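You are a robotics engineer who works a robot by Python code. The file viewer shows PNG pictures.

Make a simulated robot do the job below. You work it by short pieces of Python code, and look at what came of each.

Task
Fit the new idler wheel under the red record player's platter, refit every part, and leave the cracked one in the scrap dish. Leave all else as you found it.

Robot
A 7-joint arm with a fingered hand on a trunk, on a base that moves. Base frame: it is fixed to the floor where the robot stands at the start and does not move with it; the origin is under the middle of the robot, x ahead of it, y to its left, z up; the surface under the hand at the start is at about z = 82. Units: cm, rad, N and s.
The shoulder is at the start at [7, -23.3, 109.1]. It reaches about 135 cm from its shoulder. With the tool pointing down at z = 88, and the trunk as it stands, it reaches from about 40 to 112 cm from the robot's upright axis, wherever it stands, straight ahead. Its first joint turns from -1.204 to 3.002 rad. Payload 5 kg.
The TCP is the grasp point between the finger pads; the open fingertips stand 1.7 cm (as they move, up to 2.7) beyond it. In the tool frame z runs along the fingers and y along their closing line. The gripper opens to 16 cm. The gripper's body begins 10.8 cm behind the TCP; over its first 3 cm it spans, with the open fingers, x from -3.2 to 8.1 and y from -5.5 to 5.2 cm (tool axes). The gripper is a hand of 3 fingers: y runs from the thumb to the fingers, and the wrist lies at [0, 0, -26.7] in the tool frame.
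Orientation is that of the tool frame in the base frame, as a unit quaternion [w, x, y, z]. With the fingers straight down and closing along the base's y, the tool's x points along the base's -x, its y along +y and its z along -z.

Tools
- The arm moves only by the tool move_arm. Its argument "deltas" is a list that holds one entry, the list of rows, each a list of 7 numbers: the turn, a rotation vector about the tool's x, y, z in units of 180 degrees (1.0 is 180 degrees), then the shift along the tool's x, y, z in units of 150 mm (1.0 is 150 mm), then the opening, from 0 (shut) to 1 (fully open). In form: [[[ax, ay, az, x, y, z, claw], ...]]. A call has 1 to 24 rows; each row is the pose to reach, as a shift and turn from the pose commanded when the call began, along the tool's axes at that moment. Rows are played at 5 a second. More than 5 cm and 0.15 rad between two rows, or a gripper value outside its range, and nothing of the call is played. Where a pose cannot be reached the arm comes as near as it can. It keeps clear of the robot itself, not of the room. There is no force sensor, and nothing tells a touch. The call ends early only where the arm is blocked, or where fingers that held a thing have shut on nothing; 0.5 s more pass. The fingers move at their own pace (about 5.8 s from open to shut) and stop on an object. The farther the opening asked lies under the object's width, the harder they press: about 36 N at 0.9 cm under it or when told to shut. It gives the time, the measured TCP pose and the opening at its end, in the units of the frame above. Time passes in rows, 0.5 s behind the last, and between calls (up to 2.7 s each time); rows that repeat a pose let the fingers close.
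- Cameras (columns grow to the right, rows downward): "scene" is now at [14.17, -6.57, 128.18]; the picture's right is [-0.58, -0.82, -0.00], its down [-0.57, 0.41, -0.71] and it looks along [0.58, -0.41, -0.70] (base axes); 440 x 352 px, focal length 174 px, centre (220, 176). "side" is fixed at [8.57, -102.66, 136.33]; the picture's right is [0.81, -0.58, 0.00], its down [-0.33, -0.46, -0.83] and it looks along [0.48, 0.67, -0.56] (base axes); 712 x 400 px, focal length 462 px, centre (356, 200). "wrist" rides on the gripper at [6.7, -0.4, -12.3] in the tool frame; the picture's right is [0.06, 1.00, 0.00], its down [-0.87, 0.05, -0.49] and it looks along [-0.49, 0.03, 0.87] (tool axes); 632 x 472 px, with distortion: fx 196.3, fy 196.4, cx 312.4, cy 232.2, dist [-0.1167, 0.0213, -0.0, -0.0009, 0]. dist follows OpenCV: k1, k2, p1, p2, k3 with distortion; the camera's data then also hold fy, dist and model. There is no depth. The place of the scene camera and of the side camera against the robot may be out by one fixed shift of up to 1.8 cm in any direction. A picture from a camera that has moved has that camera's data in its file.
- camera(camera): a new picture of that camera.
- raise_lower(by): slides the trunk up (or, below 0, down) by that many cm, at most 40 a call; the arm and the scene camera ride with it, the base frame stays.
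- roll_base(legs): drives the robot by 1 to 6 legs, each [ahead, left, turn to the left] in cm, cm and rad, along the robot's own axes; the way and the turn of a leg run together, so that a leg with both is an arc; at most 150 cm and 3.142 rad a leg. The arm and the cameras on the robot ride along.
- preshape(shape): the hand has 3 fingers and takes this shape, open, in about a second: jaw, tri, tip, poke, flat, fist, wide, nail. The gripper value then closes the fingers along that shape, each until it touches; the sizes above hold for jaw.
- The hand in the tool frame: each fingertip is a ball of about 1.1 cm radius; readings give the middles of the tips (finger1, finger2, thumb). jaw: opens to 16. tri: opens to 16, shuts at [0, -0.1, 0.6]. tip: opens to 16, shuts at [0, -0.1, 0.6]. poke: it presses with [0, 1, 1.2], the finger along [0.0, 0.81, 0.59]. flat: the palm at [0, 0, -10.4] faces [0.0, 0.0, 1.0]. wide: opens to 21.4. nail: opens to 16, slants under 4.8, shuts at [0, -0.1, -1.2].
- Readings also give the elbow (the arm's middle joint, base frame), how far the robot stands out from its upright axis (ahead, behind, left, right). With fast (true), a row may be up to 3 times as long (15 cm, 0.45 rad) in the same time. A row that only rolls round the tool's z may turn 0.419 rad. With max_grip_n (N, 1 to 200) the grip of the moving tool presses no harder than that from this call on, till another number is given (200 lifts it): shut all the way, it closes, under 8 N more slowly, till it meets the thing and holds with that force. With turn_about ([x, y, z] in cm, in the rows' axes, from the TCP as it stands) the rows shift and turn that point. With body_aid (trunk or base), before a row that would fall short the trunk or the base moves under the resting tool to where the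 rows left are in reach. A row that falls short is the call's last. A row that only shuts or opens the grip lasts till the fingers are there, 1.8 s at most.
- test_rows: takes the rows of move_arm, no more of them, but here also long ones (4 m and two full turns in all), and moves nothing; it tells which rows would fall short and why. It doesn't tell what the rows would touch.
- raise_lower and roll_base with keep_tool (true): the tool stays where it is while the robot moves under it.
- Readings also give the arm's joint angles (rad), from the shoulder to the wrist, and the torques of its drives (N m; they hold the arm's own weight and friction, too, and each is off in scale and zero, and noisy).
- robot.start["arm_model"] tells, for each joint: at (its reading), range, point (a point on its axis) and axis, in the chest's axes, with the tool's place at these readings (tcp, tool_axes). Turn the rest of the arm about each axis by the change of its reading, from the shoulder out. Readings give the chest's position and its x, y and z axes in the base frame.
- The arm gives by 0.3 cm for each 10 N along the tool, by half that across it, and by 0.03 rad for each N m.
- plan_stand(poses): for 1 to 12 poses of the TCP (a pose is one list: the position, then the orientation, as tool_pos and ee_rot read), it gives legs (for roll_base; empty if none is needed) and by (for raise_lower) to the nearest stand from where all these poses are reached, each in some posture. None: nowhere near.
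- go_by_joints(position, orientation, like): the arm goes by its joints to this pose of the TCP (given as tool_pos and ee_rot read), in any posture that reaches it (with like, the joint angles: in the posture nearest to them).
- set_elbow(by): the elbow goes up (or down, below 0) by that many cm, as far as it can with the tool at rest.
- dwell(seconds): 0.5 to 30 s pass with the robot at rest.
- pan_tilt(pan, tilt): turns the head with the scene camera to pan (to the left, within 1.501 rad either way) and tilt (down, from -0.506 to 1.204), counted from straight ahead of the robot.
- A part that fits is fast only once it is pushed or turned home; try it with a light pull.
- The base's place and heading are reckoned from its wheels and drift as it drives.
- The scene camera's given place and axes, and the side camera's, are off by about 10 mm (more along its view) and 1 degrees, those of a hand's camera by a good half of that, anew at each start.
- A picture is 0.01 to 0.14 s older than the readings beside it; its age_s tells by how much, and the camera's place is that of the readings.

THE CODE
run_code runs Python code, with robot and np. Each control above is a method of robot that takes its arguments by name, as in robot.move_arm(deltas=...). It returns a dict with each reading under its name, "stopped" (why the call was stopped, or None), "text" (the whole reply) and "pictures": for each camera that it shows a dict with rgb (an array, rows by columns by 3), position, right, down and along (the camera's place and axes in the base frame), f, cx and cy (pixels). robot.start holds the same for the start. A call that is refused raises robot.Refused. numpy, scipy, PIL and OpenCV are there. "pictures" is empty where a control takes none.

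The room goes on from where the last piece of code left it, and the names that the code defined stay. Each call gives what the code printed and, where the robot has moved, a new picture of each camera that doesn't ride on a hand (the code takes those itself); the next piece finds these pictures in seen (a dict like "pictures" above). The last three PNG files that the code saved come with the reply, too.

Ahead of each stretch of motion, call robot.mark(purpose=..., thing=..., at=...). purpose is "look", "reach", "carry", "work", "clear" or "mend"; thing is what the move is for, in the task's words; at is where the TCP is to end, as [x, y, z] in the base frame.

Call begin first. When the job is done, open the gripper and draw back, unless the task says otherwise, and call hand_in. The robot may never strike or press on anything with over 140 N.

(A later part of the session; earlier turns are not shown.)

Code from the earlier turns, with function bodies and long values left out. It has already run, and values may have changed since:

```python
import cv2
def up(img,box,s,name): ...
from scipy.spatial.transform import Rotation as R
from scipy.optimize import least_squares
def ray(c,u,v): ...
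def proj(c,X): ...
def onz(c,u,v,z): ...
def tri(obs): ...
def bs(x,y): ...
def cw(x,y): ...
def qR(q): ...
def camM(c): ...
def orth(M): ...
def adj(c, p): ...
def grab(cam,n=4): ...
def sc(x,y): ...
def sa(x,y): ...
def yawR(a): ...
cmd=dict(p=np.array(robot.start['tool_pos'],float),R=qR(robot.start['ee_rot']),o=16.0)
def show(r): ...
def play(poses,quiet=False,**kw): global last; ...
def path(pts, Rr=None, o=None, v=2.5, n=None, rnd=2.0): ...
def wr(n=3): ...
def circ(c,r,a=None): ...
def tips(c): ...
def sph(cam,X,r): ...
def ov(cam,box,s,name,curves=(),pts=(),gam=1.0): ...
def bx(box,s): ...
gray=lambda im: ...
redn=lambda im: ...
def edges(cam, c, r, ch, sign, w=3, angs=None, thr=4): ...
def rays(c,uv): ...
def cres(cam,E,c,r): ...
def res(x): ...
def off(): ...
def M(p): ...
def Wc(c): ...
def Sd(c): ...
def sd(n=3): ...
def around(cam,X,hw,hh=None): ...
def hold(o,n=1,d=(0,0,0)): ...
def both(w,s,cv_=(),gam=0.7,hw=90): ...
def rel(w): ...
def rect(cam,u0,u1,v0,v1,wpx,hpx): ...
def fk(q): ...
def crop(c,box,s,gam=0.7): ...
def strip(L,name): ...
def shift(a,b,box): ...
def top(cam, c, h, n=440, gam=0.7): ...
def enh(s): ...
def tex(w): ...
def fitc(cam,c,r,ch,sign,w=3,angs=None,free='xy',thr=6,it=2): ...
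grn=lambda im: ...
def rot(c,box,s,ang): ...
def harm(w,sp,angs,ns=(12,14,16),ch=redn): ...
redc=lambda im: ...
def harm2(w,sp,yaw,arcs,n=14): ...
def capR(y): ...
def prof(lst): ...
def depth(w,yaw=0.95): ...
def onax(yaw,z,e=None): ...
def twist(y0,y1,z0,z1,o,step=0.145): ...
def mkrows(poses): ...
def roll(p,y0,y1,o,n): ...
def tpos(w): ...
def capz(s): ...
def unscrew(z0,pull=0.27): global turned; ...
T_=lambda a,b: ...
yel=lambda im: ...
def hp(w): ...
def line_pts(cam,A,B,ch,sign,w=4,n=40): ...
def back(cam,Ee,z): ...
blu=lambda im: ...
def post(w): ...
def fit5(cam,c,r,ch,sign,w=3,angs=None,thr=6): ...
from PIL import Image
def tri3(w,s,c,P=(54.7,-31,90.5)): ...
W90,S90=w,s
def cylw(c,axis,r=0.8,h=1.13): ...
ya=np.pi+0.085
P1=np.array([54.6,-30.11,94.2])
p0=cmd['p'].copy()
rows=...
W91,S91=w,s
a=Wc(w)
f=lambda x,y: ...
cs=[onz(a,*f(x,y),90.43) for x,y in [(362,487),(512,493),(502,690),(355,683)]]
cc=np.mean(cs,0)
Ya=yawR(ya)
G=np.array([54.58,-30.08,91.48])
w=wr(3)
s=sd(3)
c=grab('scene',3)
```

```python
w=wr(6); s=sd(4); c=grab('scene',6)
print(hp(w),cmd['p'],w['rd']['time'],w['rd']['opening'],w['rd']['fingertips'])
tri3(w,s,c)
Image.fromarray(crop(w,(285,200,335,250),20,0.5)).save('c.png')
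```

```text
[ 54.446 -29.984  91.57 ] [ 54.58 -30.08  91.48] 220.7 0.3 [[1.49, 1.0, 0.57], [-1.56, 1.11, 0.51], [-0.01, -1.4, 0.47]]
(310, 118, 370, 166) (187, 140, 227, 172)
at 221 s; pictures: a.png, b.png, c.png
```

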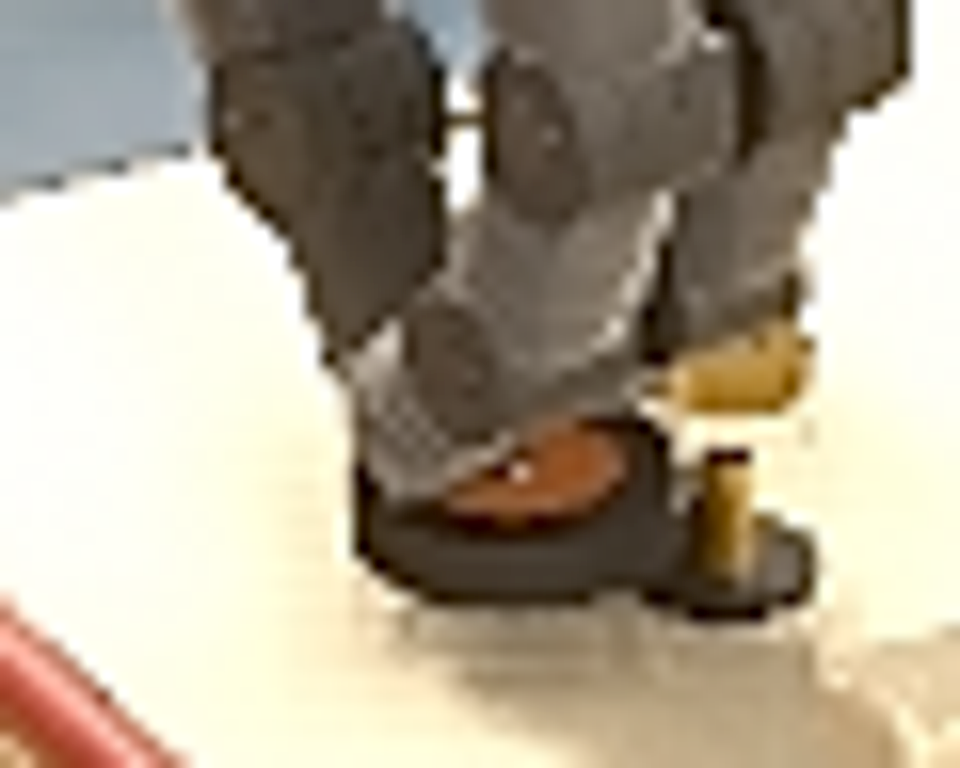

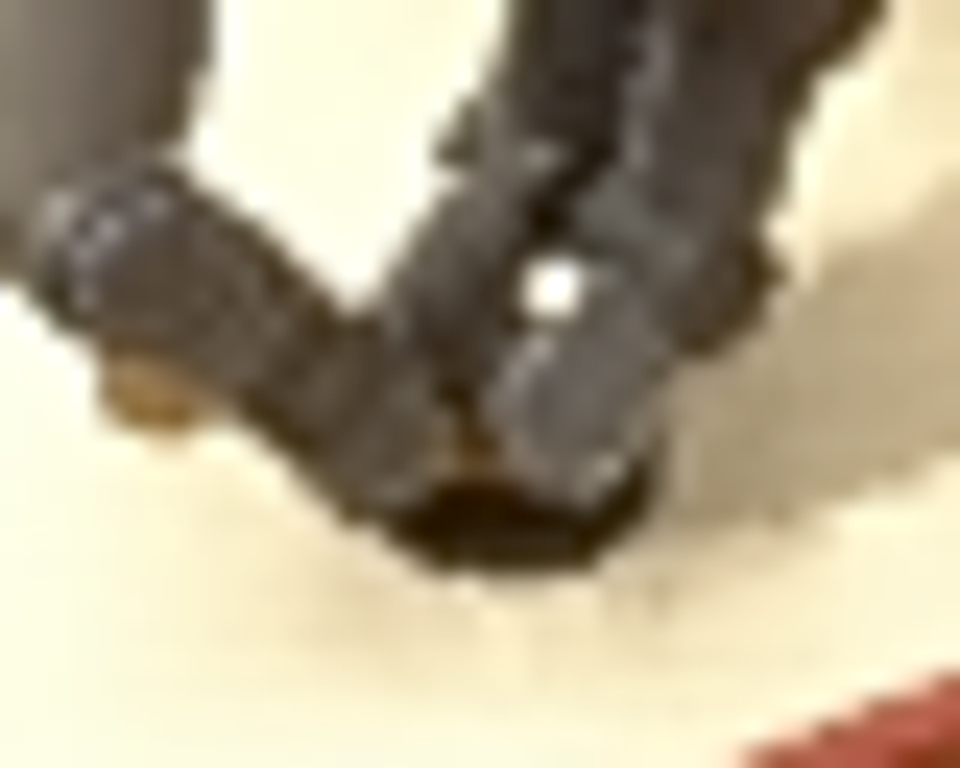

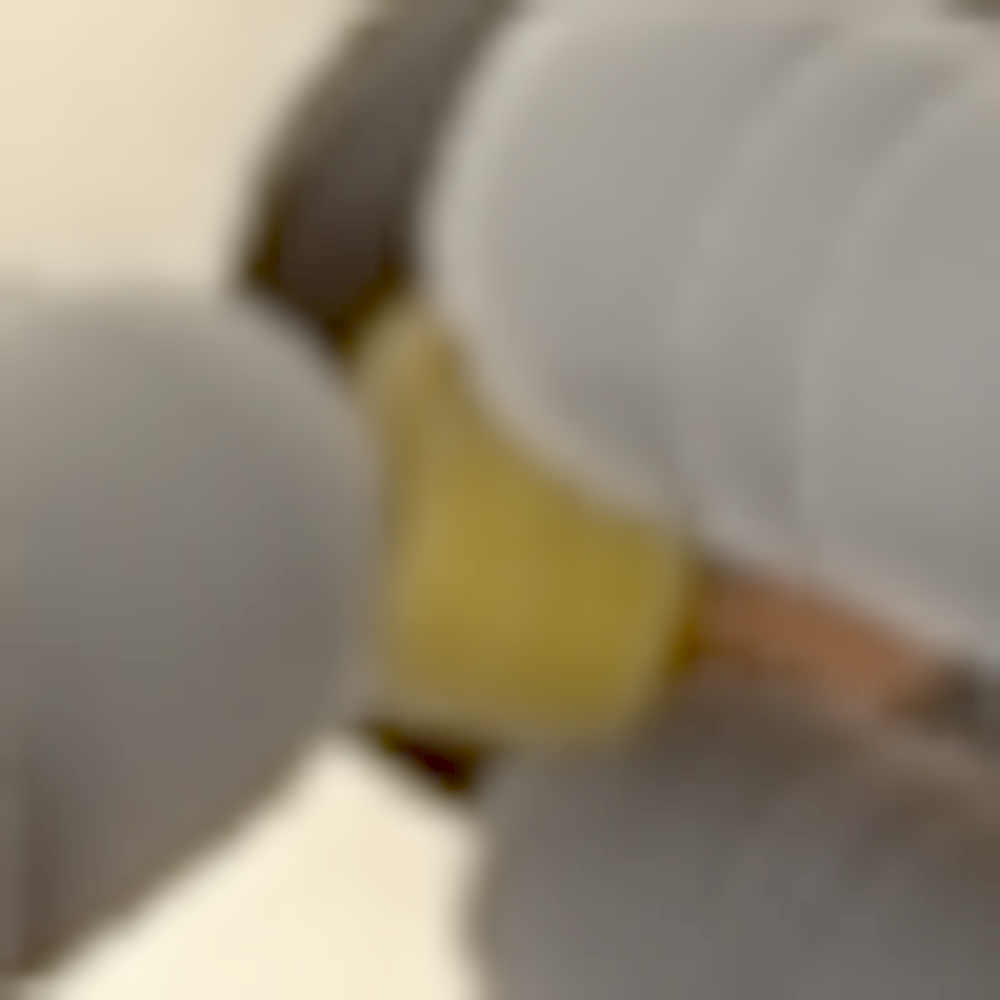

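```python
robot.mark(purpose='mend',thing='yellow cap',at=[54.4,-24.0,89.93])
play([((54.57,-29.5,91.7),Ya,0),((54.53,-27.9,91.55),Ya,0),((54.47,-26.0,90.6),Ya,0),((54.42,-24.5,90.1),Ya,0),((54.4,-24.0,89.93),Ya,0)])
w=wr(5); s=sd(4); c=grab('scene',4)
print(hp(w),cmd['p'],w['rd']['time'],w['rd']['opening'],w['rd']['fingertips'])
tri3(w,s,c,(54.4,-26,89.5))
```

```text
{'stopped': None, 'time': 222.0, 'tool_pos': [54.41, -24.15, 89.93], 'ee_rot': [0.002, 0.999, 0.042, 0.0], 'opening': 0.18, 'fingertips': [[1.53, 1.03, 0.51], [-1.54, 1.07, 0.66], [-0.04, -1.34, 0.43]], 'joint angles': [2.435, 0.778, -2.232, 2.36, -1.166, 0.405, -1.761], 'joint torques': [32.46, -14.05, 11.84, -6.05, 0.99, -0.4, 0.05], 'chest position': [0.31, -0.57, 109.2]}
[ 54.178 -24.063  89.903] [ 54.4  -24.    89.93] 222.0 0.18 [[1.53, 1.03, 0.51], [-1.54, 1.07, 0.66], [-0.04, -1.34, 0.43]]
(296, 114, 356, 162) (175, 148, 215, 180)
at 222 s; pictures: scene, side, a.png, b.png, c.png
```

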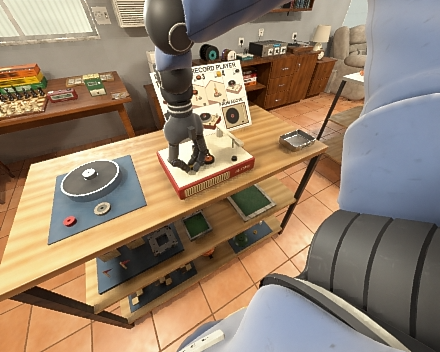

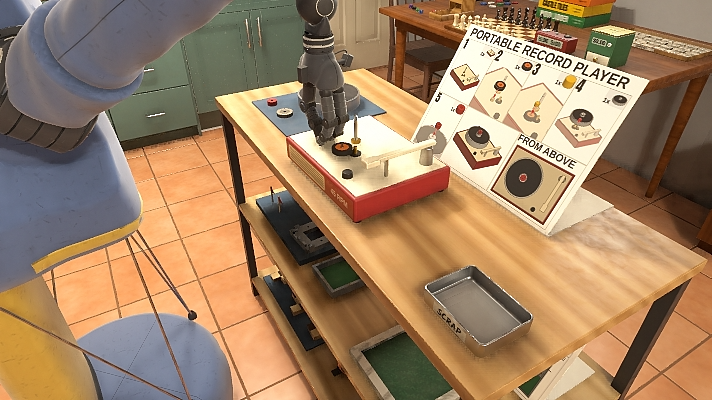

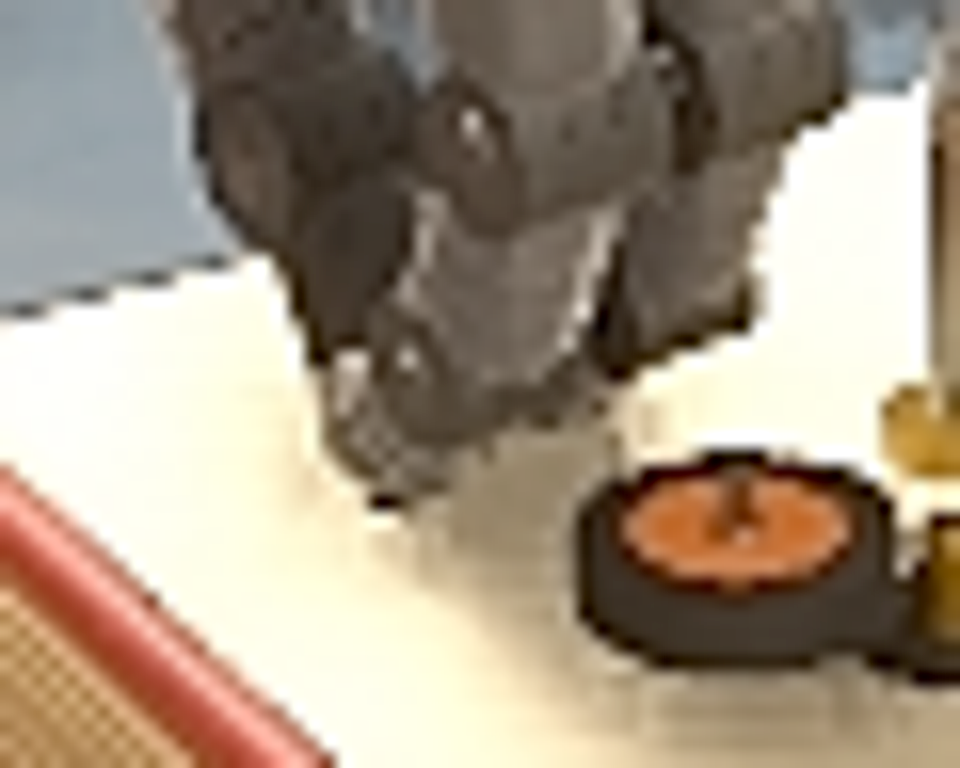

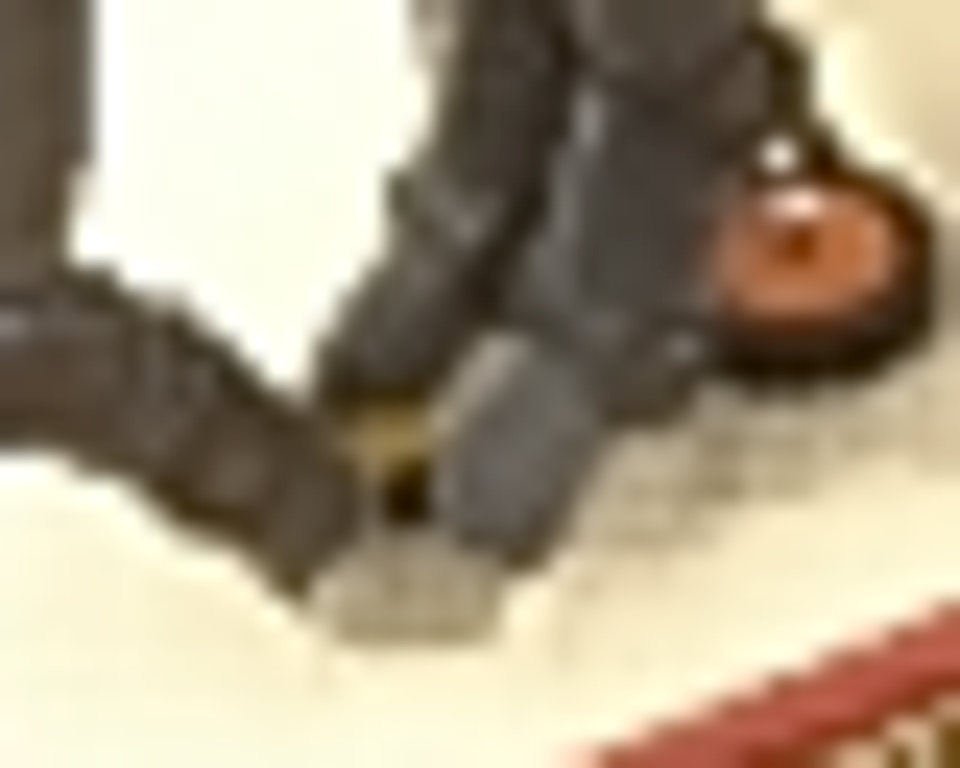

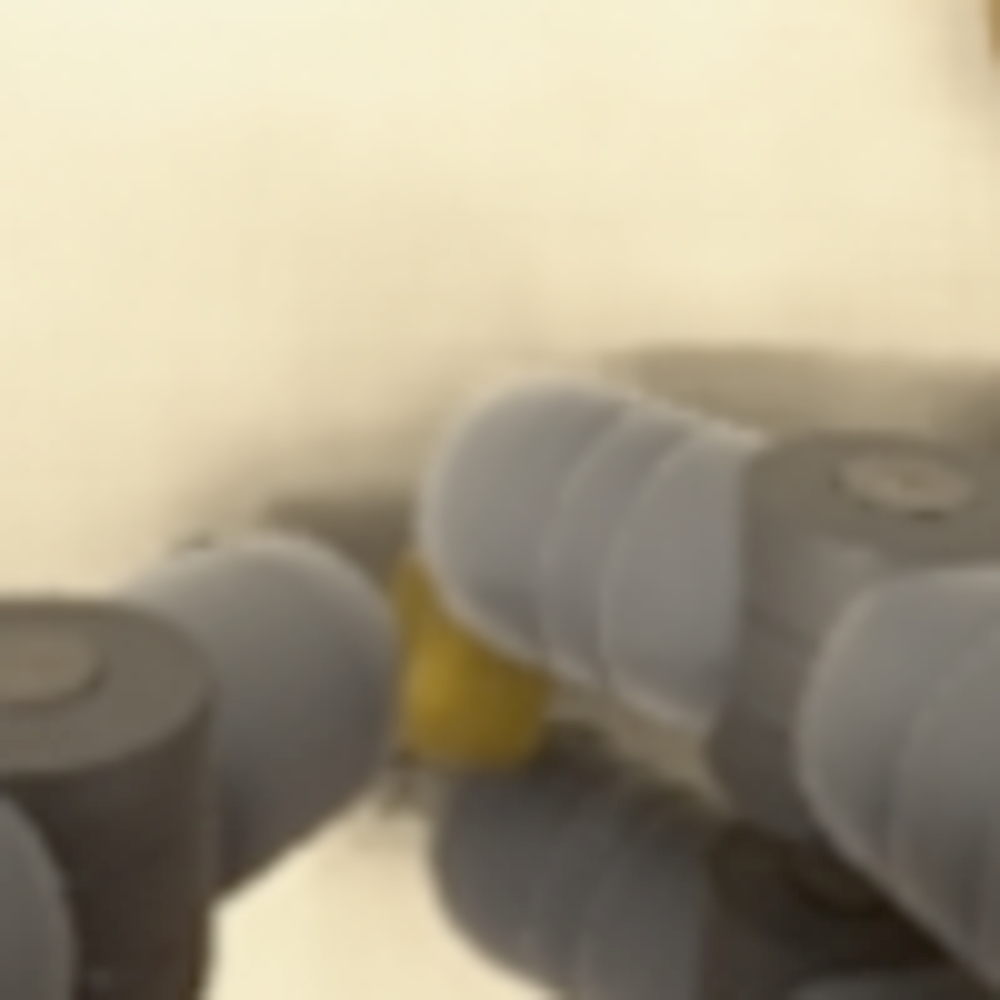

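```python
robot.mark(purpose='mend',thing='yellow cap',at=[54.4,-24.0,89.95])
play([((54.4,-24.0,89.95),Ya,0.8),((54.4,-24.3,90.0),Ya,1.5),((54.4,-24.5,90.0),Ya,2.3)])
w=wr(6); s=sd(4); c=grab('scene',6)
print(hp(w),cmd['p'],w['rd']['time'],w['rd']['opening'],w['rd']['fingertips'])
tri3(w,s,c,(54.4,-26,89.5))
```

```text
{'stopped': None, 'time': 223.5, 'tool_pos': [54.44, -24.49, 89.86], 'ee_rot': [0.0, 0.999, 0.042, 0.0], 'opening': 2.55, 'fingertips': [[1.48, 2.25, 0.63], [-1.49, 2.44, 0.58], [0.06, -2.44, 0.44]], 'joint angles': [2.438, 0.789, -2.236, 2.36, -1.169, 0.405, -1.772], 'joint torques': [33.45, -14.42, 14.18, -7.06, 0.25, -0.27, 0.14], 'chest position': [0.33, -0.58, 109.18]}
[ 54.246 -24.504  90.02 ] [ 54.4 -24.5  90. ] 223.5 2.55 [[1.48, 2.25, 0.63], [-1.49, 2.44, 0.58], [0.06, -2.44, 0.44]]
(296, 114, 356, 162) (175, 148, 215, 180)
at 224 s; pictures: scene, side, a.png, b.png, c.png
```

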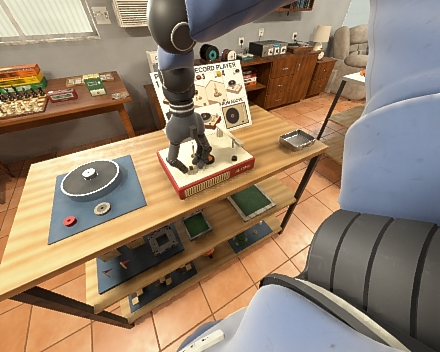

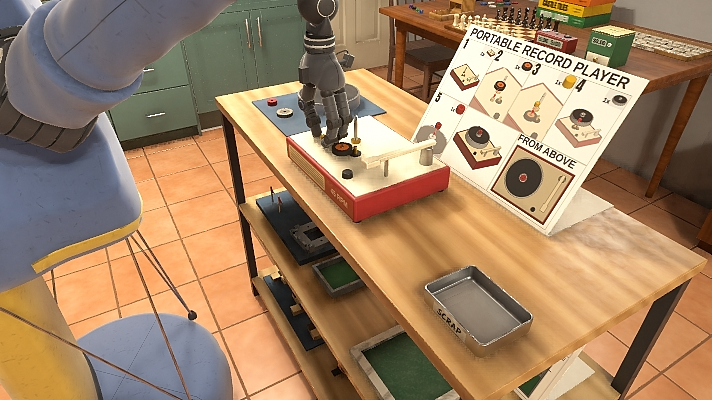

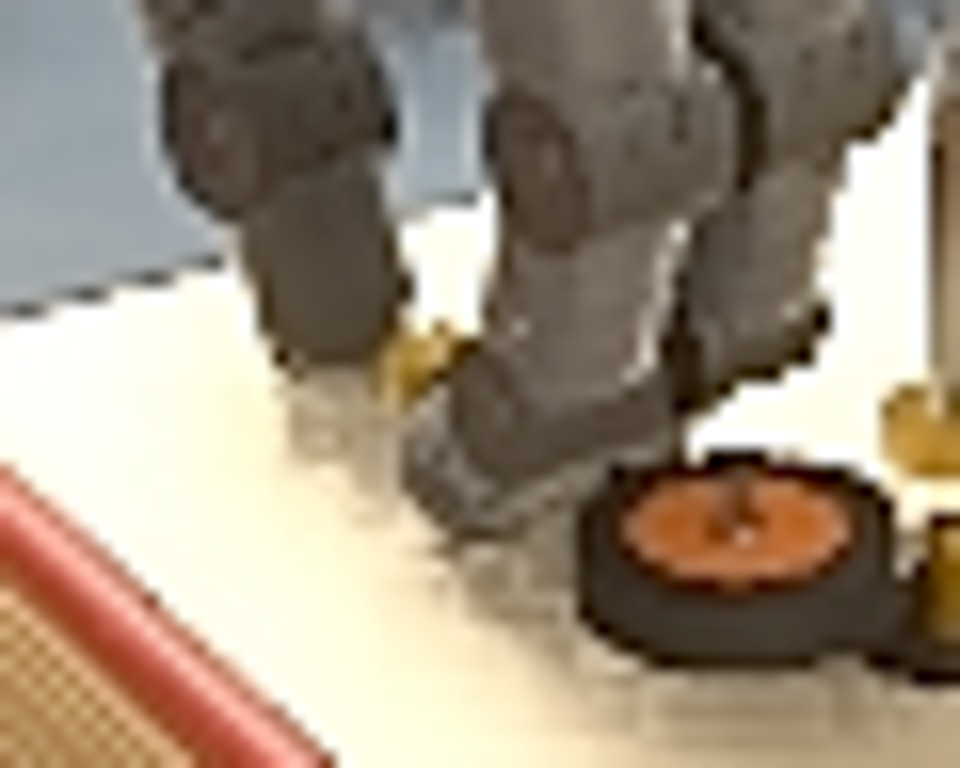

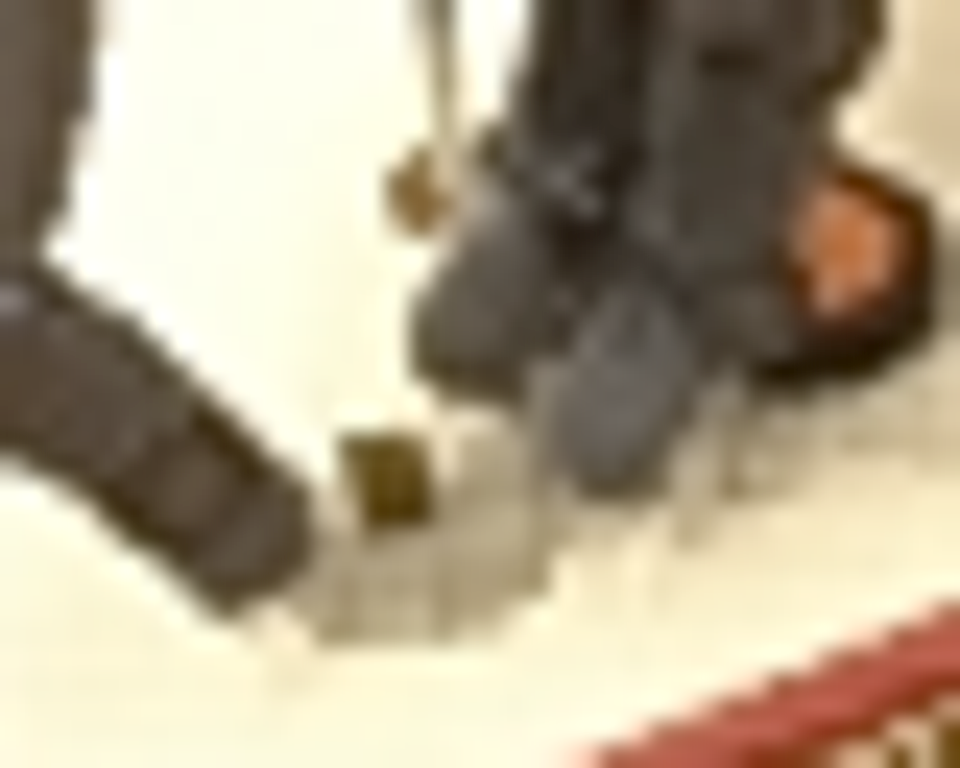

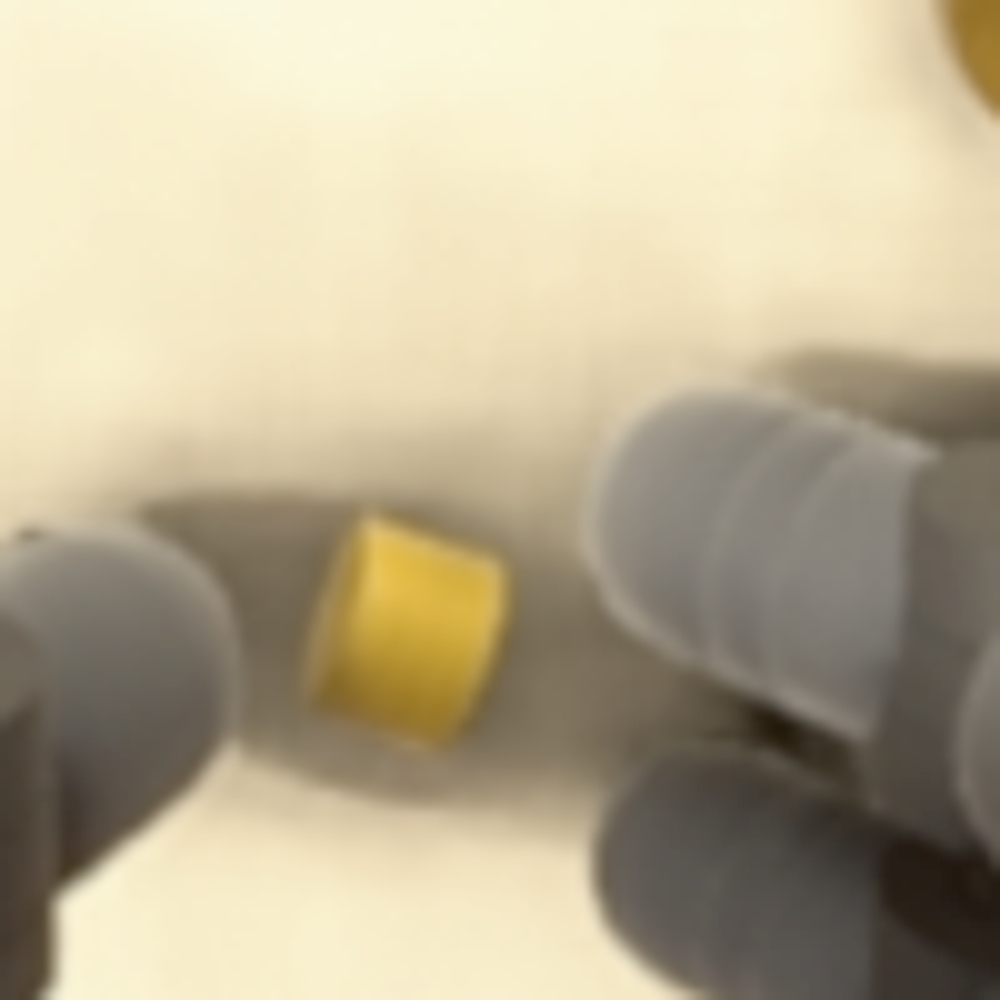

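```python
W92,S92=w,s
def Hc(w,p=None,Rr=None):
    # calibrated wrist camera, placed by the commanded pose
    a=Wc(w); d=dict(a); d['position']=a['position']-hp(w)+(cmd['p'] if p is None else p); return d
def yel(rgb):
    x=rgb.astype(float); return (x[...,1]-x[...,2])/(x.sum(2)+30)
from scipy.spatial import ConvexHull
from scipy.ndimage import gaussian_filter
def sil(cam,pts,box,ss=8):
    uv=(proj(cam,pts)-box[:2]+0.5)*ss-0.5
    m=np.zeros(((box[3]-box[1])*ss,(box[2]-box[0])*ss),np.uint8)
    cv2.fillConvexPoly(m,np.round(uv[ConvexHull(uv).vertices]*16).astype(np.int32),255,cv2.LINE_AA,4)
    return gaussian_filter(m.reshape(box[3]-box[1],ss,box[2]-box[0],ss).mean((1,3))/255,0.7)
a=Hc(w); box=(288,203,324,243)
y_=yel(w['rgb'])[box[1]:box[3],box[0]:box[2]]; print(np.round(y_[20],2))
M=np.clip((y_-0.07)/0.13,0,1)
def res(x): return (sil(a,np.vstack(cylw([x[0],x[1],88.86],[np.sin(x[2]),-np.cos(x[2]),0],x[3],x[4])),box)-M).ravel()
r=least_squares(res,[54.4,-23.9,-0.3,0.8,1.13],diff_step=None,x_scale=0.1,jac=lambda x:np.stack([(res(x+e*0.02)-res(x-e*0.02))/0.04 for e in np.eye(5)],1)); print(r.x)
xc=r.x
T=cmd['p']+cmd['R'].apply(w['rd']['fingertips']); print(T)
ov(a,(255,180,355,260),11,'c.png',cylw([xc[0],xc[1],88.86],[np.sin(xc[2]),-np.cos(xc[2]),0])+[sph(a,t,rr) for t,rr in zip(T,(1.05,1.05,1.1))],gam=0.7)
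```

```text
[0.06 0.07 0.08 0.08 0.08 0.09 0.1  0.12 0.14 0.17 0.2  0.23 0.25 0.26
 0.27 0.28 0.29 0.28 0.28 0.28 0.28 0.28 0.28 0.28 0.26 0.22 0.21 0.17
 0.12 0.09 0.08 0.08 0.08 0.08 0.08 0.08]
[ 54.588 -24.274  -0.222   0.816   1.263]
[[ 56.066 -26.616  89.37 ]
 [ 53.123 -27.058  89.42 ]
 [ 54.253 -22.064  89.56 ]]
at 224 s; pictures: c.png
```

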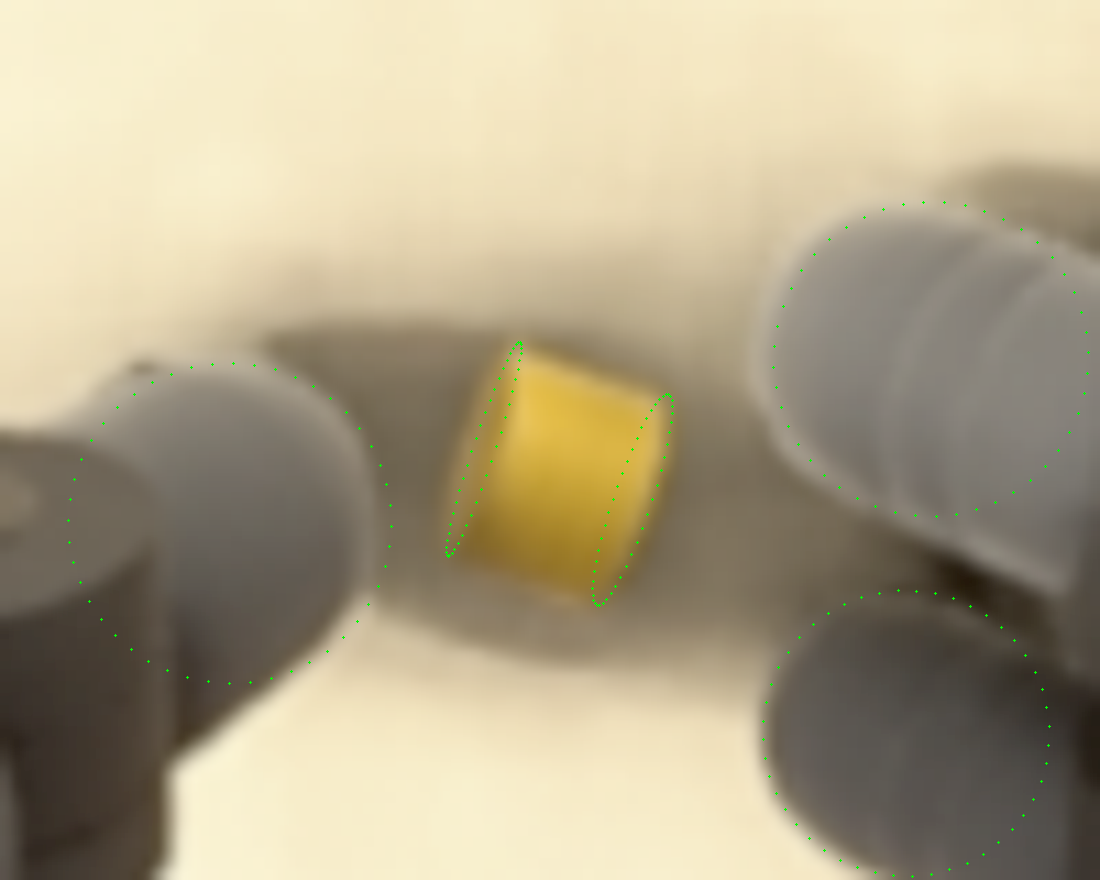

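```python
d=np.array([np.sin(-0.24),-np.cos(-0.24),0]); piv=np.array([54.59,-24.27,88.06])+0.565*d
yb=np.pi-0.8; ob=1.9
def tcp_for_thumb(t,yaw,o): return np.array(t)-yawR(yaw).apply([0,-(o/2+1.27),0.47])
t0=cmd['p']+Ya.apply([0,-(2.3/2+1.27),0.47]); t1=piv-2.55*d+[0,0,1.40]
rows=[]
for k in np.arange(1,8)/7:
    e=0.7*k+0.3*(3*k*k-2*k**3); yy=ya+(yb-ya)*e
    rows.append((tcp_for_thumb(t0+(t1-t0)*e+[0,0.15*np.sin(np.pi*e),0.15*np.sin(np.pi*e)],yy,ob),yawR(yy),ob))
for b_,u_ in [(2.3,1.38),(2.05,1.48),(1.75,1.66),(1.45,1.81),(1.15,1.94),(0.88,2.07),(0.65,2.3),(0.55,2.9)]:
    rows.append((tcp_for_thumb(piv-b_*d+[0,0,u_],yb,ob),yawR(yb),ob))
print(np.round([r[0] for r in rows],2))
robot.mark(purpose='mend',thing='yellow cap',at=[float(v) for v in rows[-1][0]])
play(rows)
w=wr(6); s=sd(4); c=grab('scene',6)
print(hp(w),cmd['p'],w['rd']['time'],w['rd']['opening'],w['rd']['fingertips'])
tri3(w,s,c,(54.4,-26,89.5))
```

```text
[[ 54.26 -24.28  90.05]
 [ 54.1  -24.24  90.09]
 [ 53.93 -24.18  90.12]
 [ 53.77 -24.11  90.1 ]
 [ 53.64 -24.04  90.06]
 [ 53.54 -23.96  89.99]
 [ 53.47 -23.89  89.93]
 [ 53.41 -24.13  89.91]
 [ 53.35 -24.37  90.01]
 [ 53.28 -24.67  90.19]
 [ 53.21 -24.96  90.34]
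 [ 53.14 -25.25  90.47]
 [ 53.07 -25.51  90.6 ]
 [ 53.02 -25.73  90.83]
 [ 52.99 -25.83  91.43]]
{'stopped': None, 'time': 227.0, 'tool_pos': [53.01, -25.77, 91.5], 'ee_rot': [-0.002, 0.922, -0.388, 0.0], 'opening': 1.98, 'fingertips': [[1.55, 1.98, 0.63], [-1.42, 2.01, 0.61], [0.01, -2.14, 0.54]], 'joint angles': [2.468, 0.833, -2.213, 2.384, -1.211, 0.436, -0.904], 'joint torques': [33.38, -16.71, 13.57, -7.46, 0.12, 0.02, 0.27], 'chest position': [0.32, -0.43, 108.97]}
[ 52.822 -25.578  91.549] [ 52.994 -25.831  91.43 ] 227.0 1.98 [[1.55, 1.98, 0.63], [-1.42, 2.01, 0.61], [0.01, -2.14, 0.54]]
(296, 114, 356, 162) (175, 148, 215, 180)
at 227 s; pictures: scene, side, a.png, b.png, c.png
```

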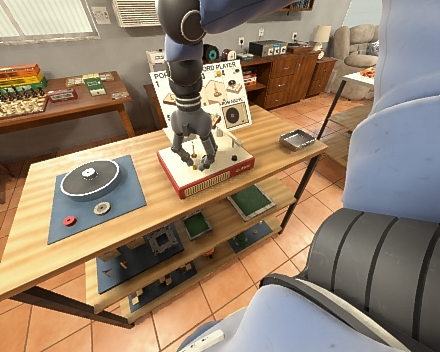

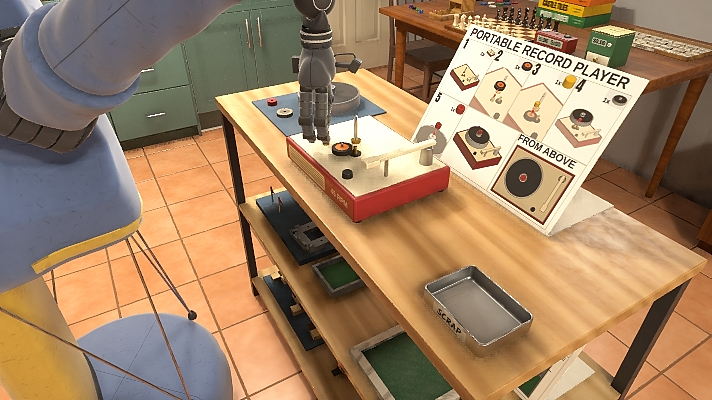

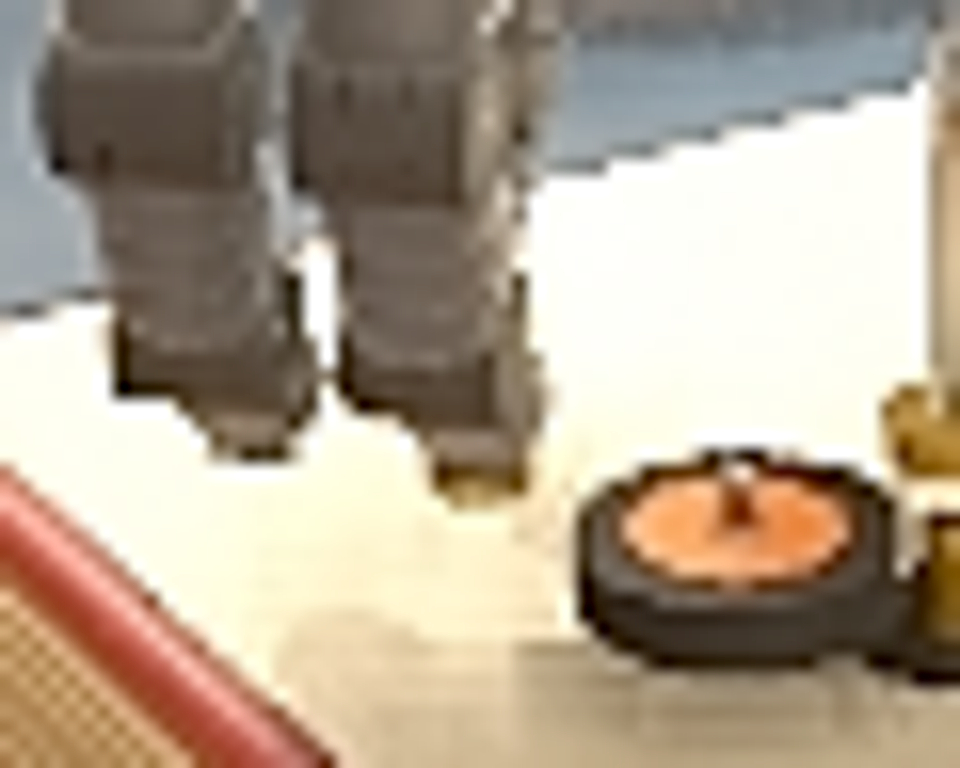

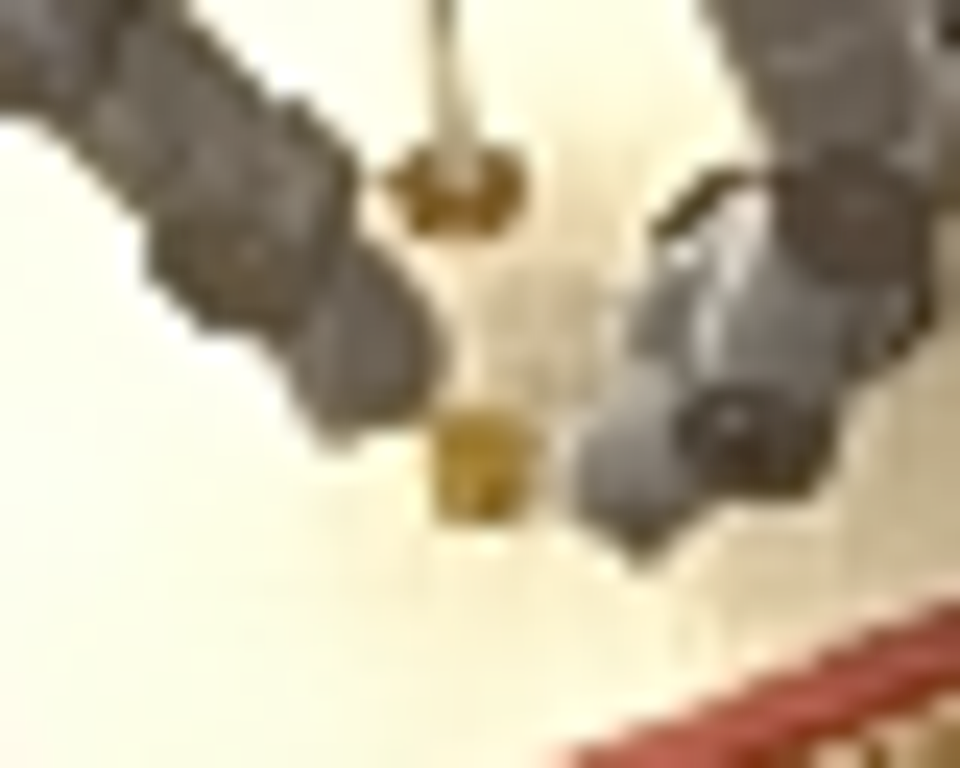

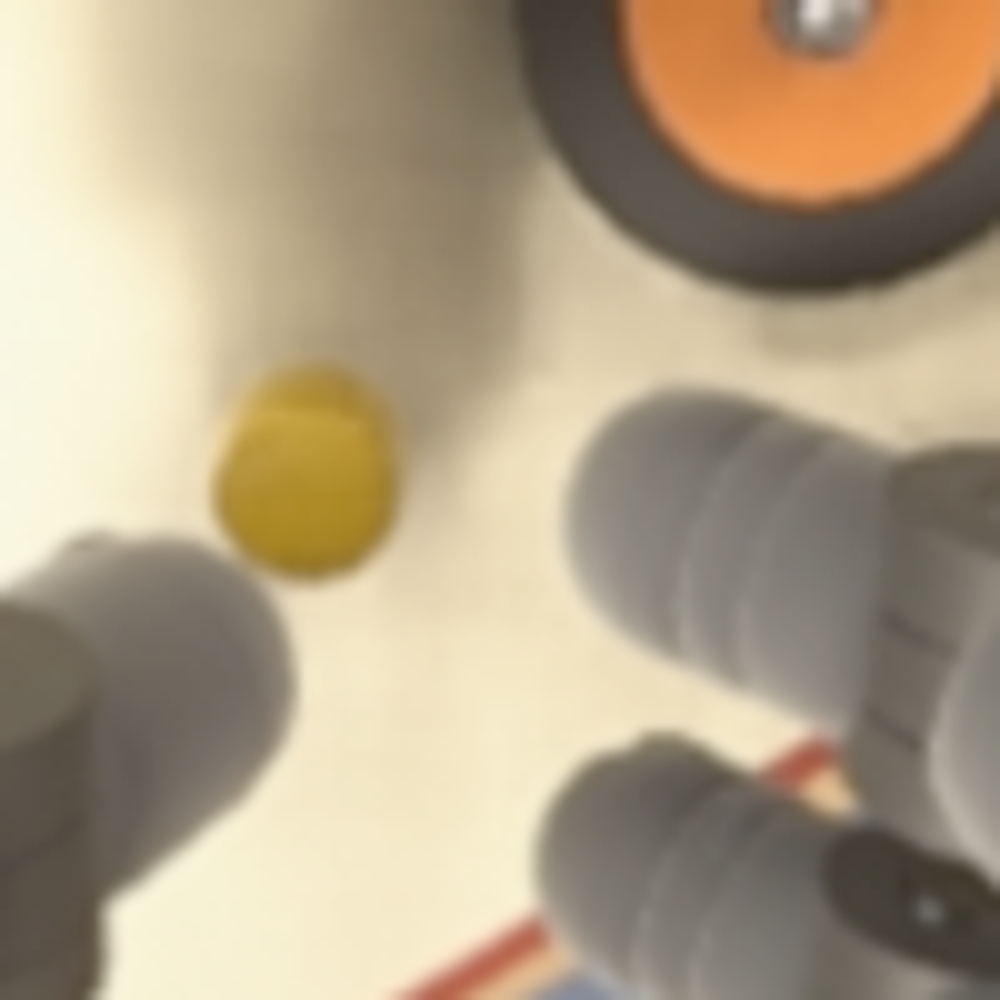

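```python
W93,S93=w,s; P93=cmd['p'].copy()
def capfit(w,a,c0,zb,mask=None,free=(0,1),verbose=True):
    uv=proj(a,[c0[0],c0[1],zb+0.565])[0].round().astype(int); box=(uv[0]-18,uv[1]-20,uv[0]+18,uv[1]+20)
    y_=yel(w['rgb'])[box[1]:box[3],box[0]:box[2]]
    lo,hi=np.percentile(y_,30),np.percentile(y_,92)
    M=np.clip((y_-lo)/(hi-lo),0,1)
    res=lambda x:(sil(a,np.vstack(cylw([x[0],x[1],zb+0.565],[0,0,1],x[2],1.13)),box)-M).ravel()
    r=least_squares(res,[c0[0],c0[1],0.8],jac=lambda x:np.stack([(res(x+e*0.02)-res(x-e*0.02))/0.04 for e in np.eye(3)],1))
    return r.x
a=Hc(w)
c0=onz(a,295.3,208.7,89.19); xc=capfit(w,a,c0,88.06); print(c0,xc)
dsc=fitc(a,onz(a,346,162,89.63),1.405,redc,-1,free='xyr'); print('disc',dsc)
L=[]
for ww,aa,dc in [(W90,Wc(W90),[54.691,-31.219]),(W91,Wc(W91),[54.391,-31.045]),(W93,a,dsc[0][:2])]:
    uv=proj(aa,[dc[0],dc[1],90.0])[0].round().astype(int); box=(uv[0]-10,uv[1]-12,uv[0]+10,uv[1]+12)
    ov(aa,box,24,'t.png',[circ([dc[0],dc[1],90.4],0.2,np.linspace(0,6.28,24)),circ([dc[0],dc[1],89.63],0.38,np.linspace(0,6.28,24))],gam=0.8); L.append(np.array(Image.open('t.png')))
strip(L,'t.png')
```

```text
[ 54.361 -25.7    89.19 ] [ 54.327 -25.638   0.703]
disc (array([ 54.717, -31.204,  89.63 ]), np.float64(1.4053449259895452), 60, 0.08902083414589482)
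at 227 s; pictures: t.png
```

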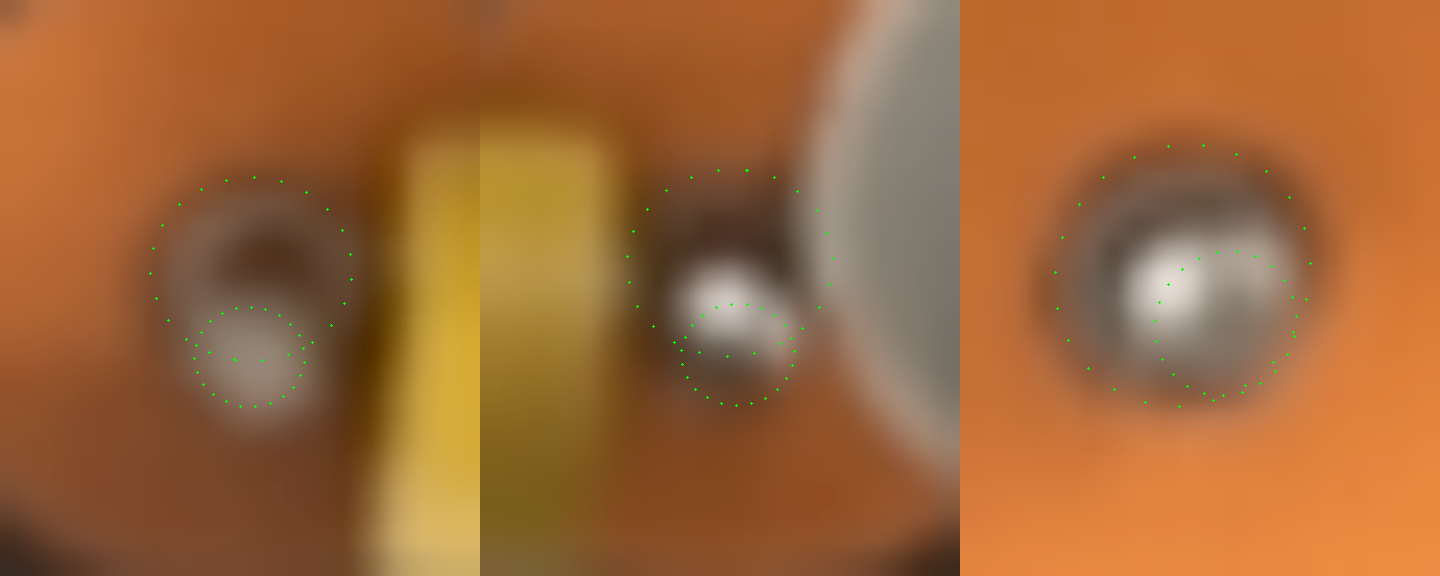

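```python
yc=0.72; Rt=yawR(yc)*R.from_rotvec([-0.03,0,0])
capP=np.array([54.35,-25.68,89.19]); G=capP-Rt.apply([0,0.3,0.66]); print(G)
robot.mark(purpose='reach',thing='yellow cap',at=[float(v) for v in G])
H=np.array([G[0],G[1],91.8]); p0=cmd['p'].copy()
rows=[(p0+(H-p0)*0.45,yawR(yb-0.08),1.9),(H,yawR(yb-0.22),1.9)]+roll(H,yb-0.22,yc+0.2,1.9,5)+[(H-[0,0,0.6],yawR(yc+0.06)*R.from_rotvec([-0.02,0,0]),1.9),(H-[0,0,1.0],Rt,1.9),(H-[0,0,1.2],Rt,1.9)]
play(rows)
w=wr(6); s=sd(4); c=grab('scene',4)
W94,S94,P94=w,s,cmd['p'].copy()
a=Hc(w); print(hp(w),cmd['p'])
print('cap',capfit(w,a,capP,88.06),'disc',fitc(a,(54.72,-31.2,89.63),1.405,redc,-1,free='xy'))
tri3(w,s,c,(54.4,-26,89.5))
```

```text
[ 54.561 -25.92   89.841]
{'stopped': None, 'time': 229.4, 'tool_pos': [54.56, -25.97, 90.54], 'ee_rot': [-0.007, -0.351, 0.936, 0.014], 'opening': 1.98, 'fingertips': [[1.55, 1.98, 0.63], [-1.42, 2.01, 0.61], [0.01, -2.14, 0.54]], 'joint angles': [2.419, 0.843, -2.197, 2.337, -1.223, 0.44, 0.679], 'joint torques': [33.08, -13.69, 15.3, -6.15, 0.5, -0.11, 0.09], 'chest position': [0.35, -0.45, 108.96]}
[ 54.649 -25.917  90.606] [ 54.561 -25.92   90.6  ]
cap [ 54.312 -25.582   0.751] disc (array([ 54.747, -31.197,  89.63 ]), 1.405, 60, 0.10325804977532835)
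(296, 114, 356, 162) (175, 148, 215, 180)
at 229 s; pictures: scene, side, a.png, b.png, c.png
```

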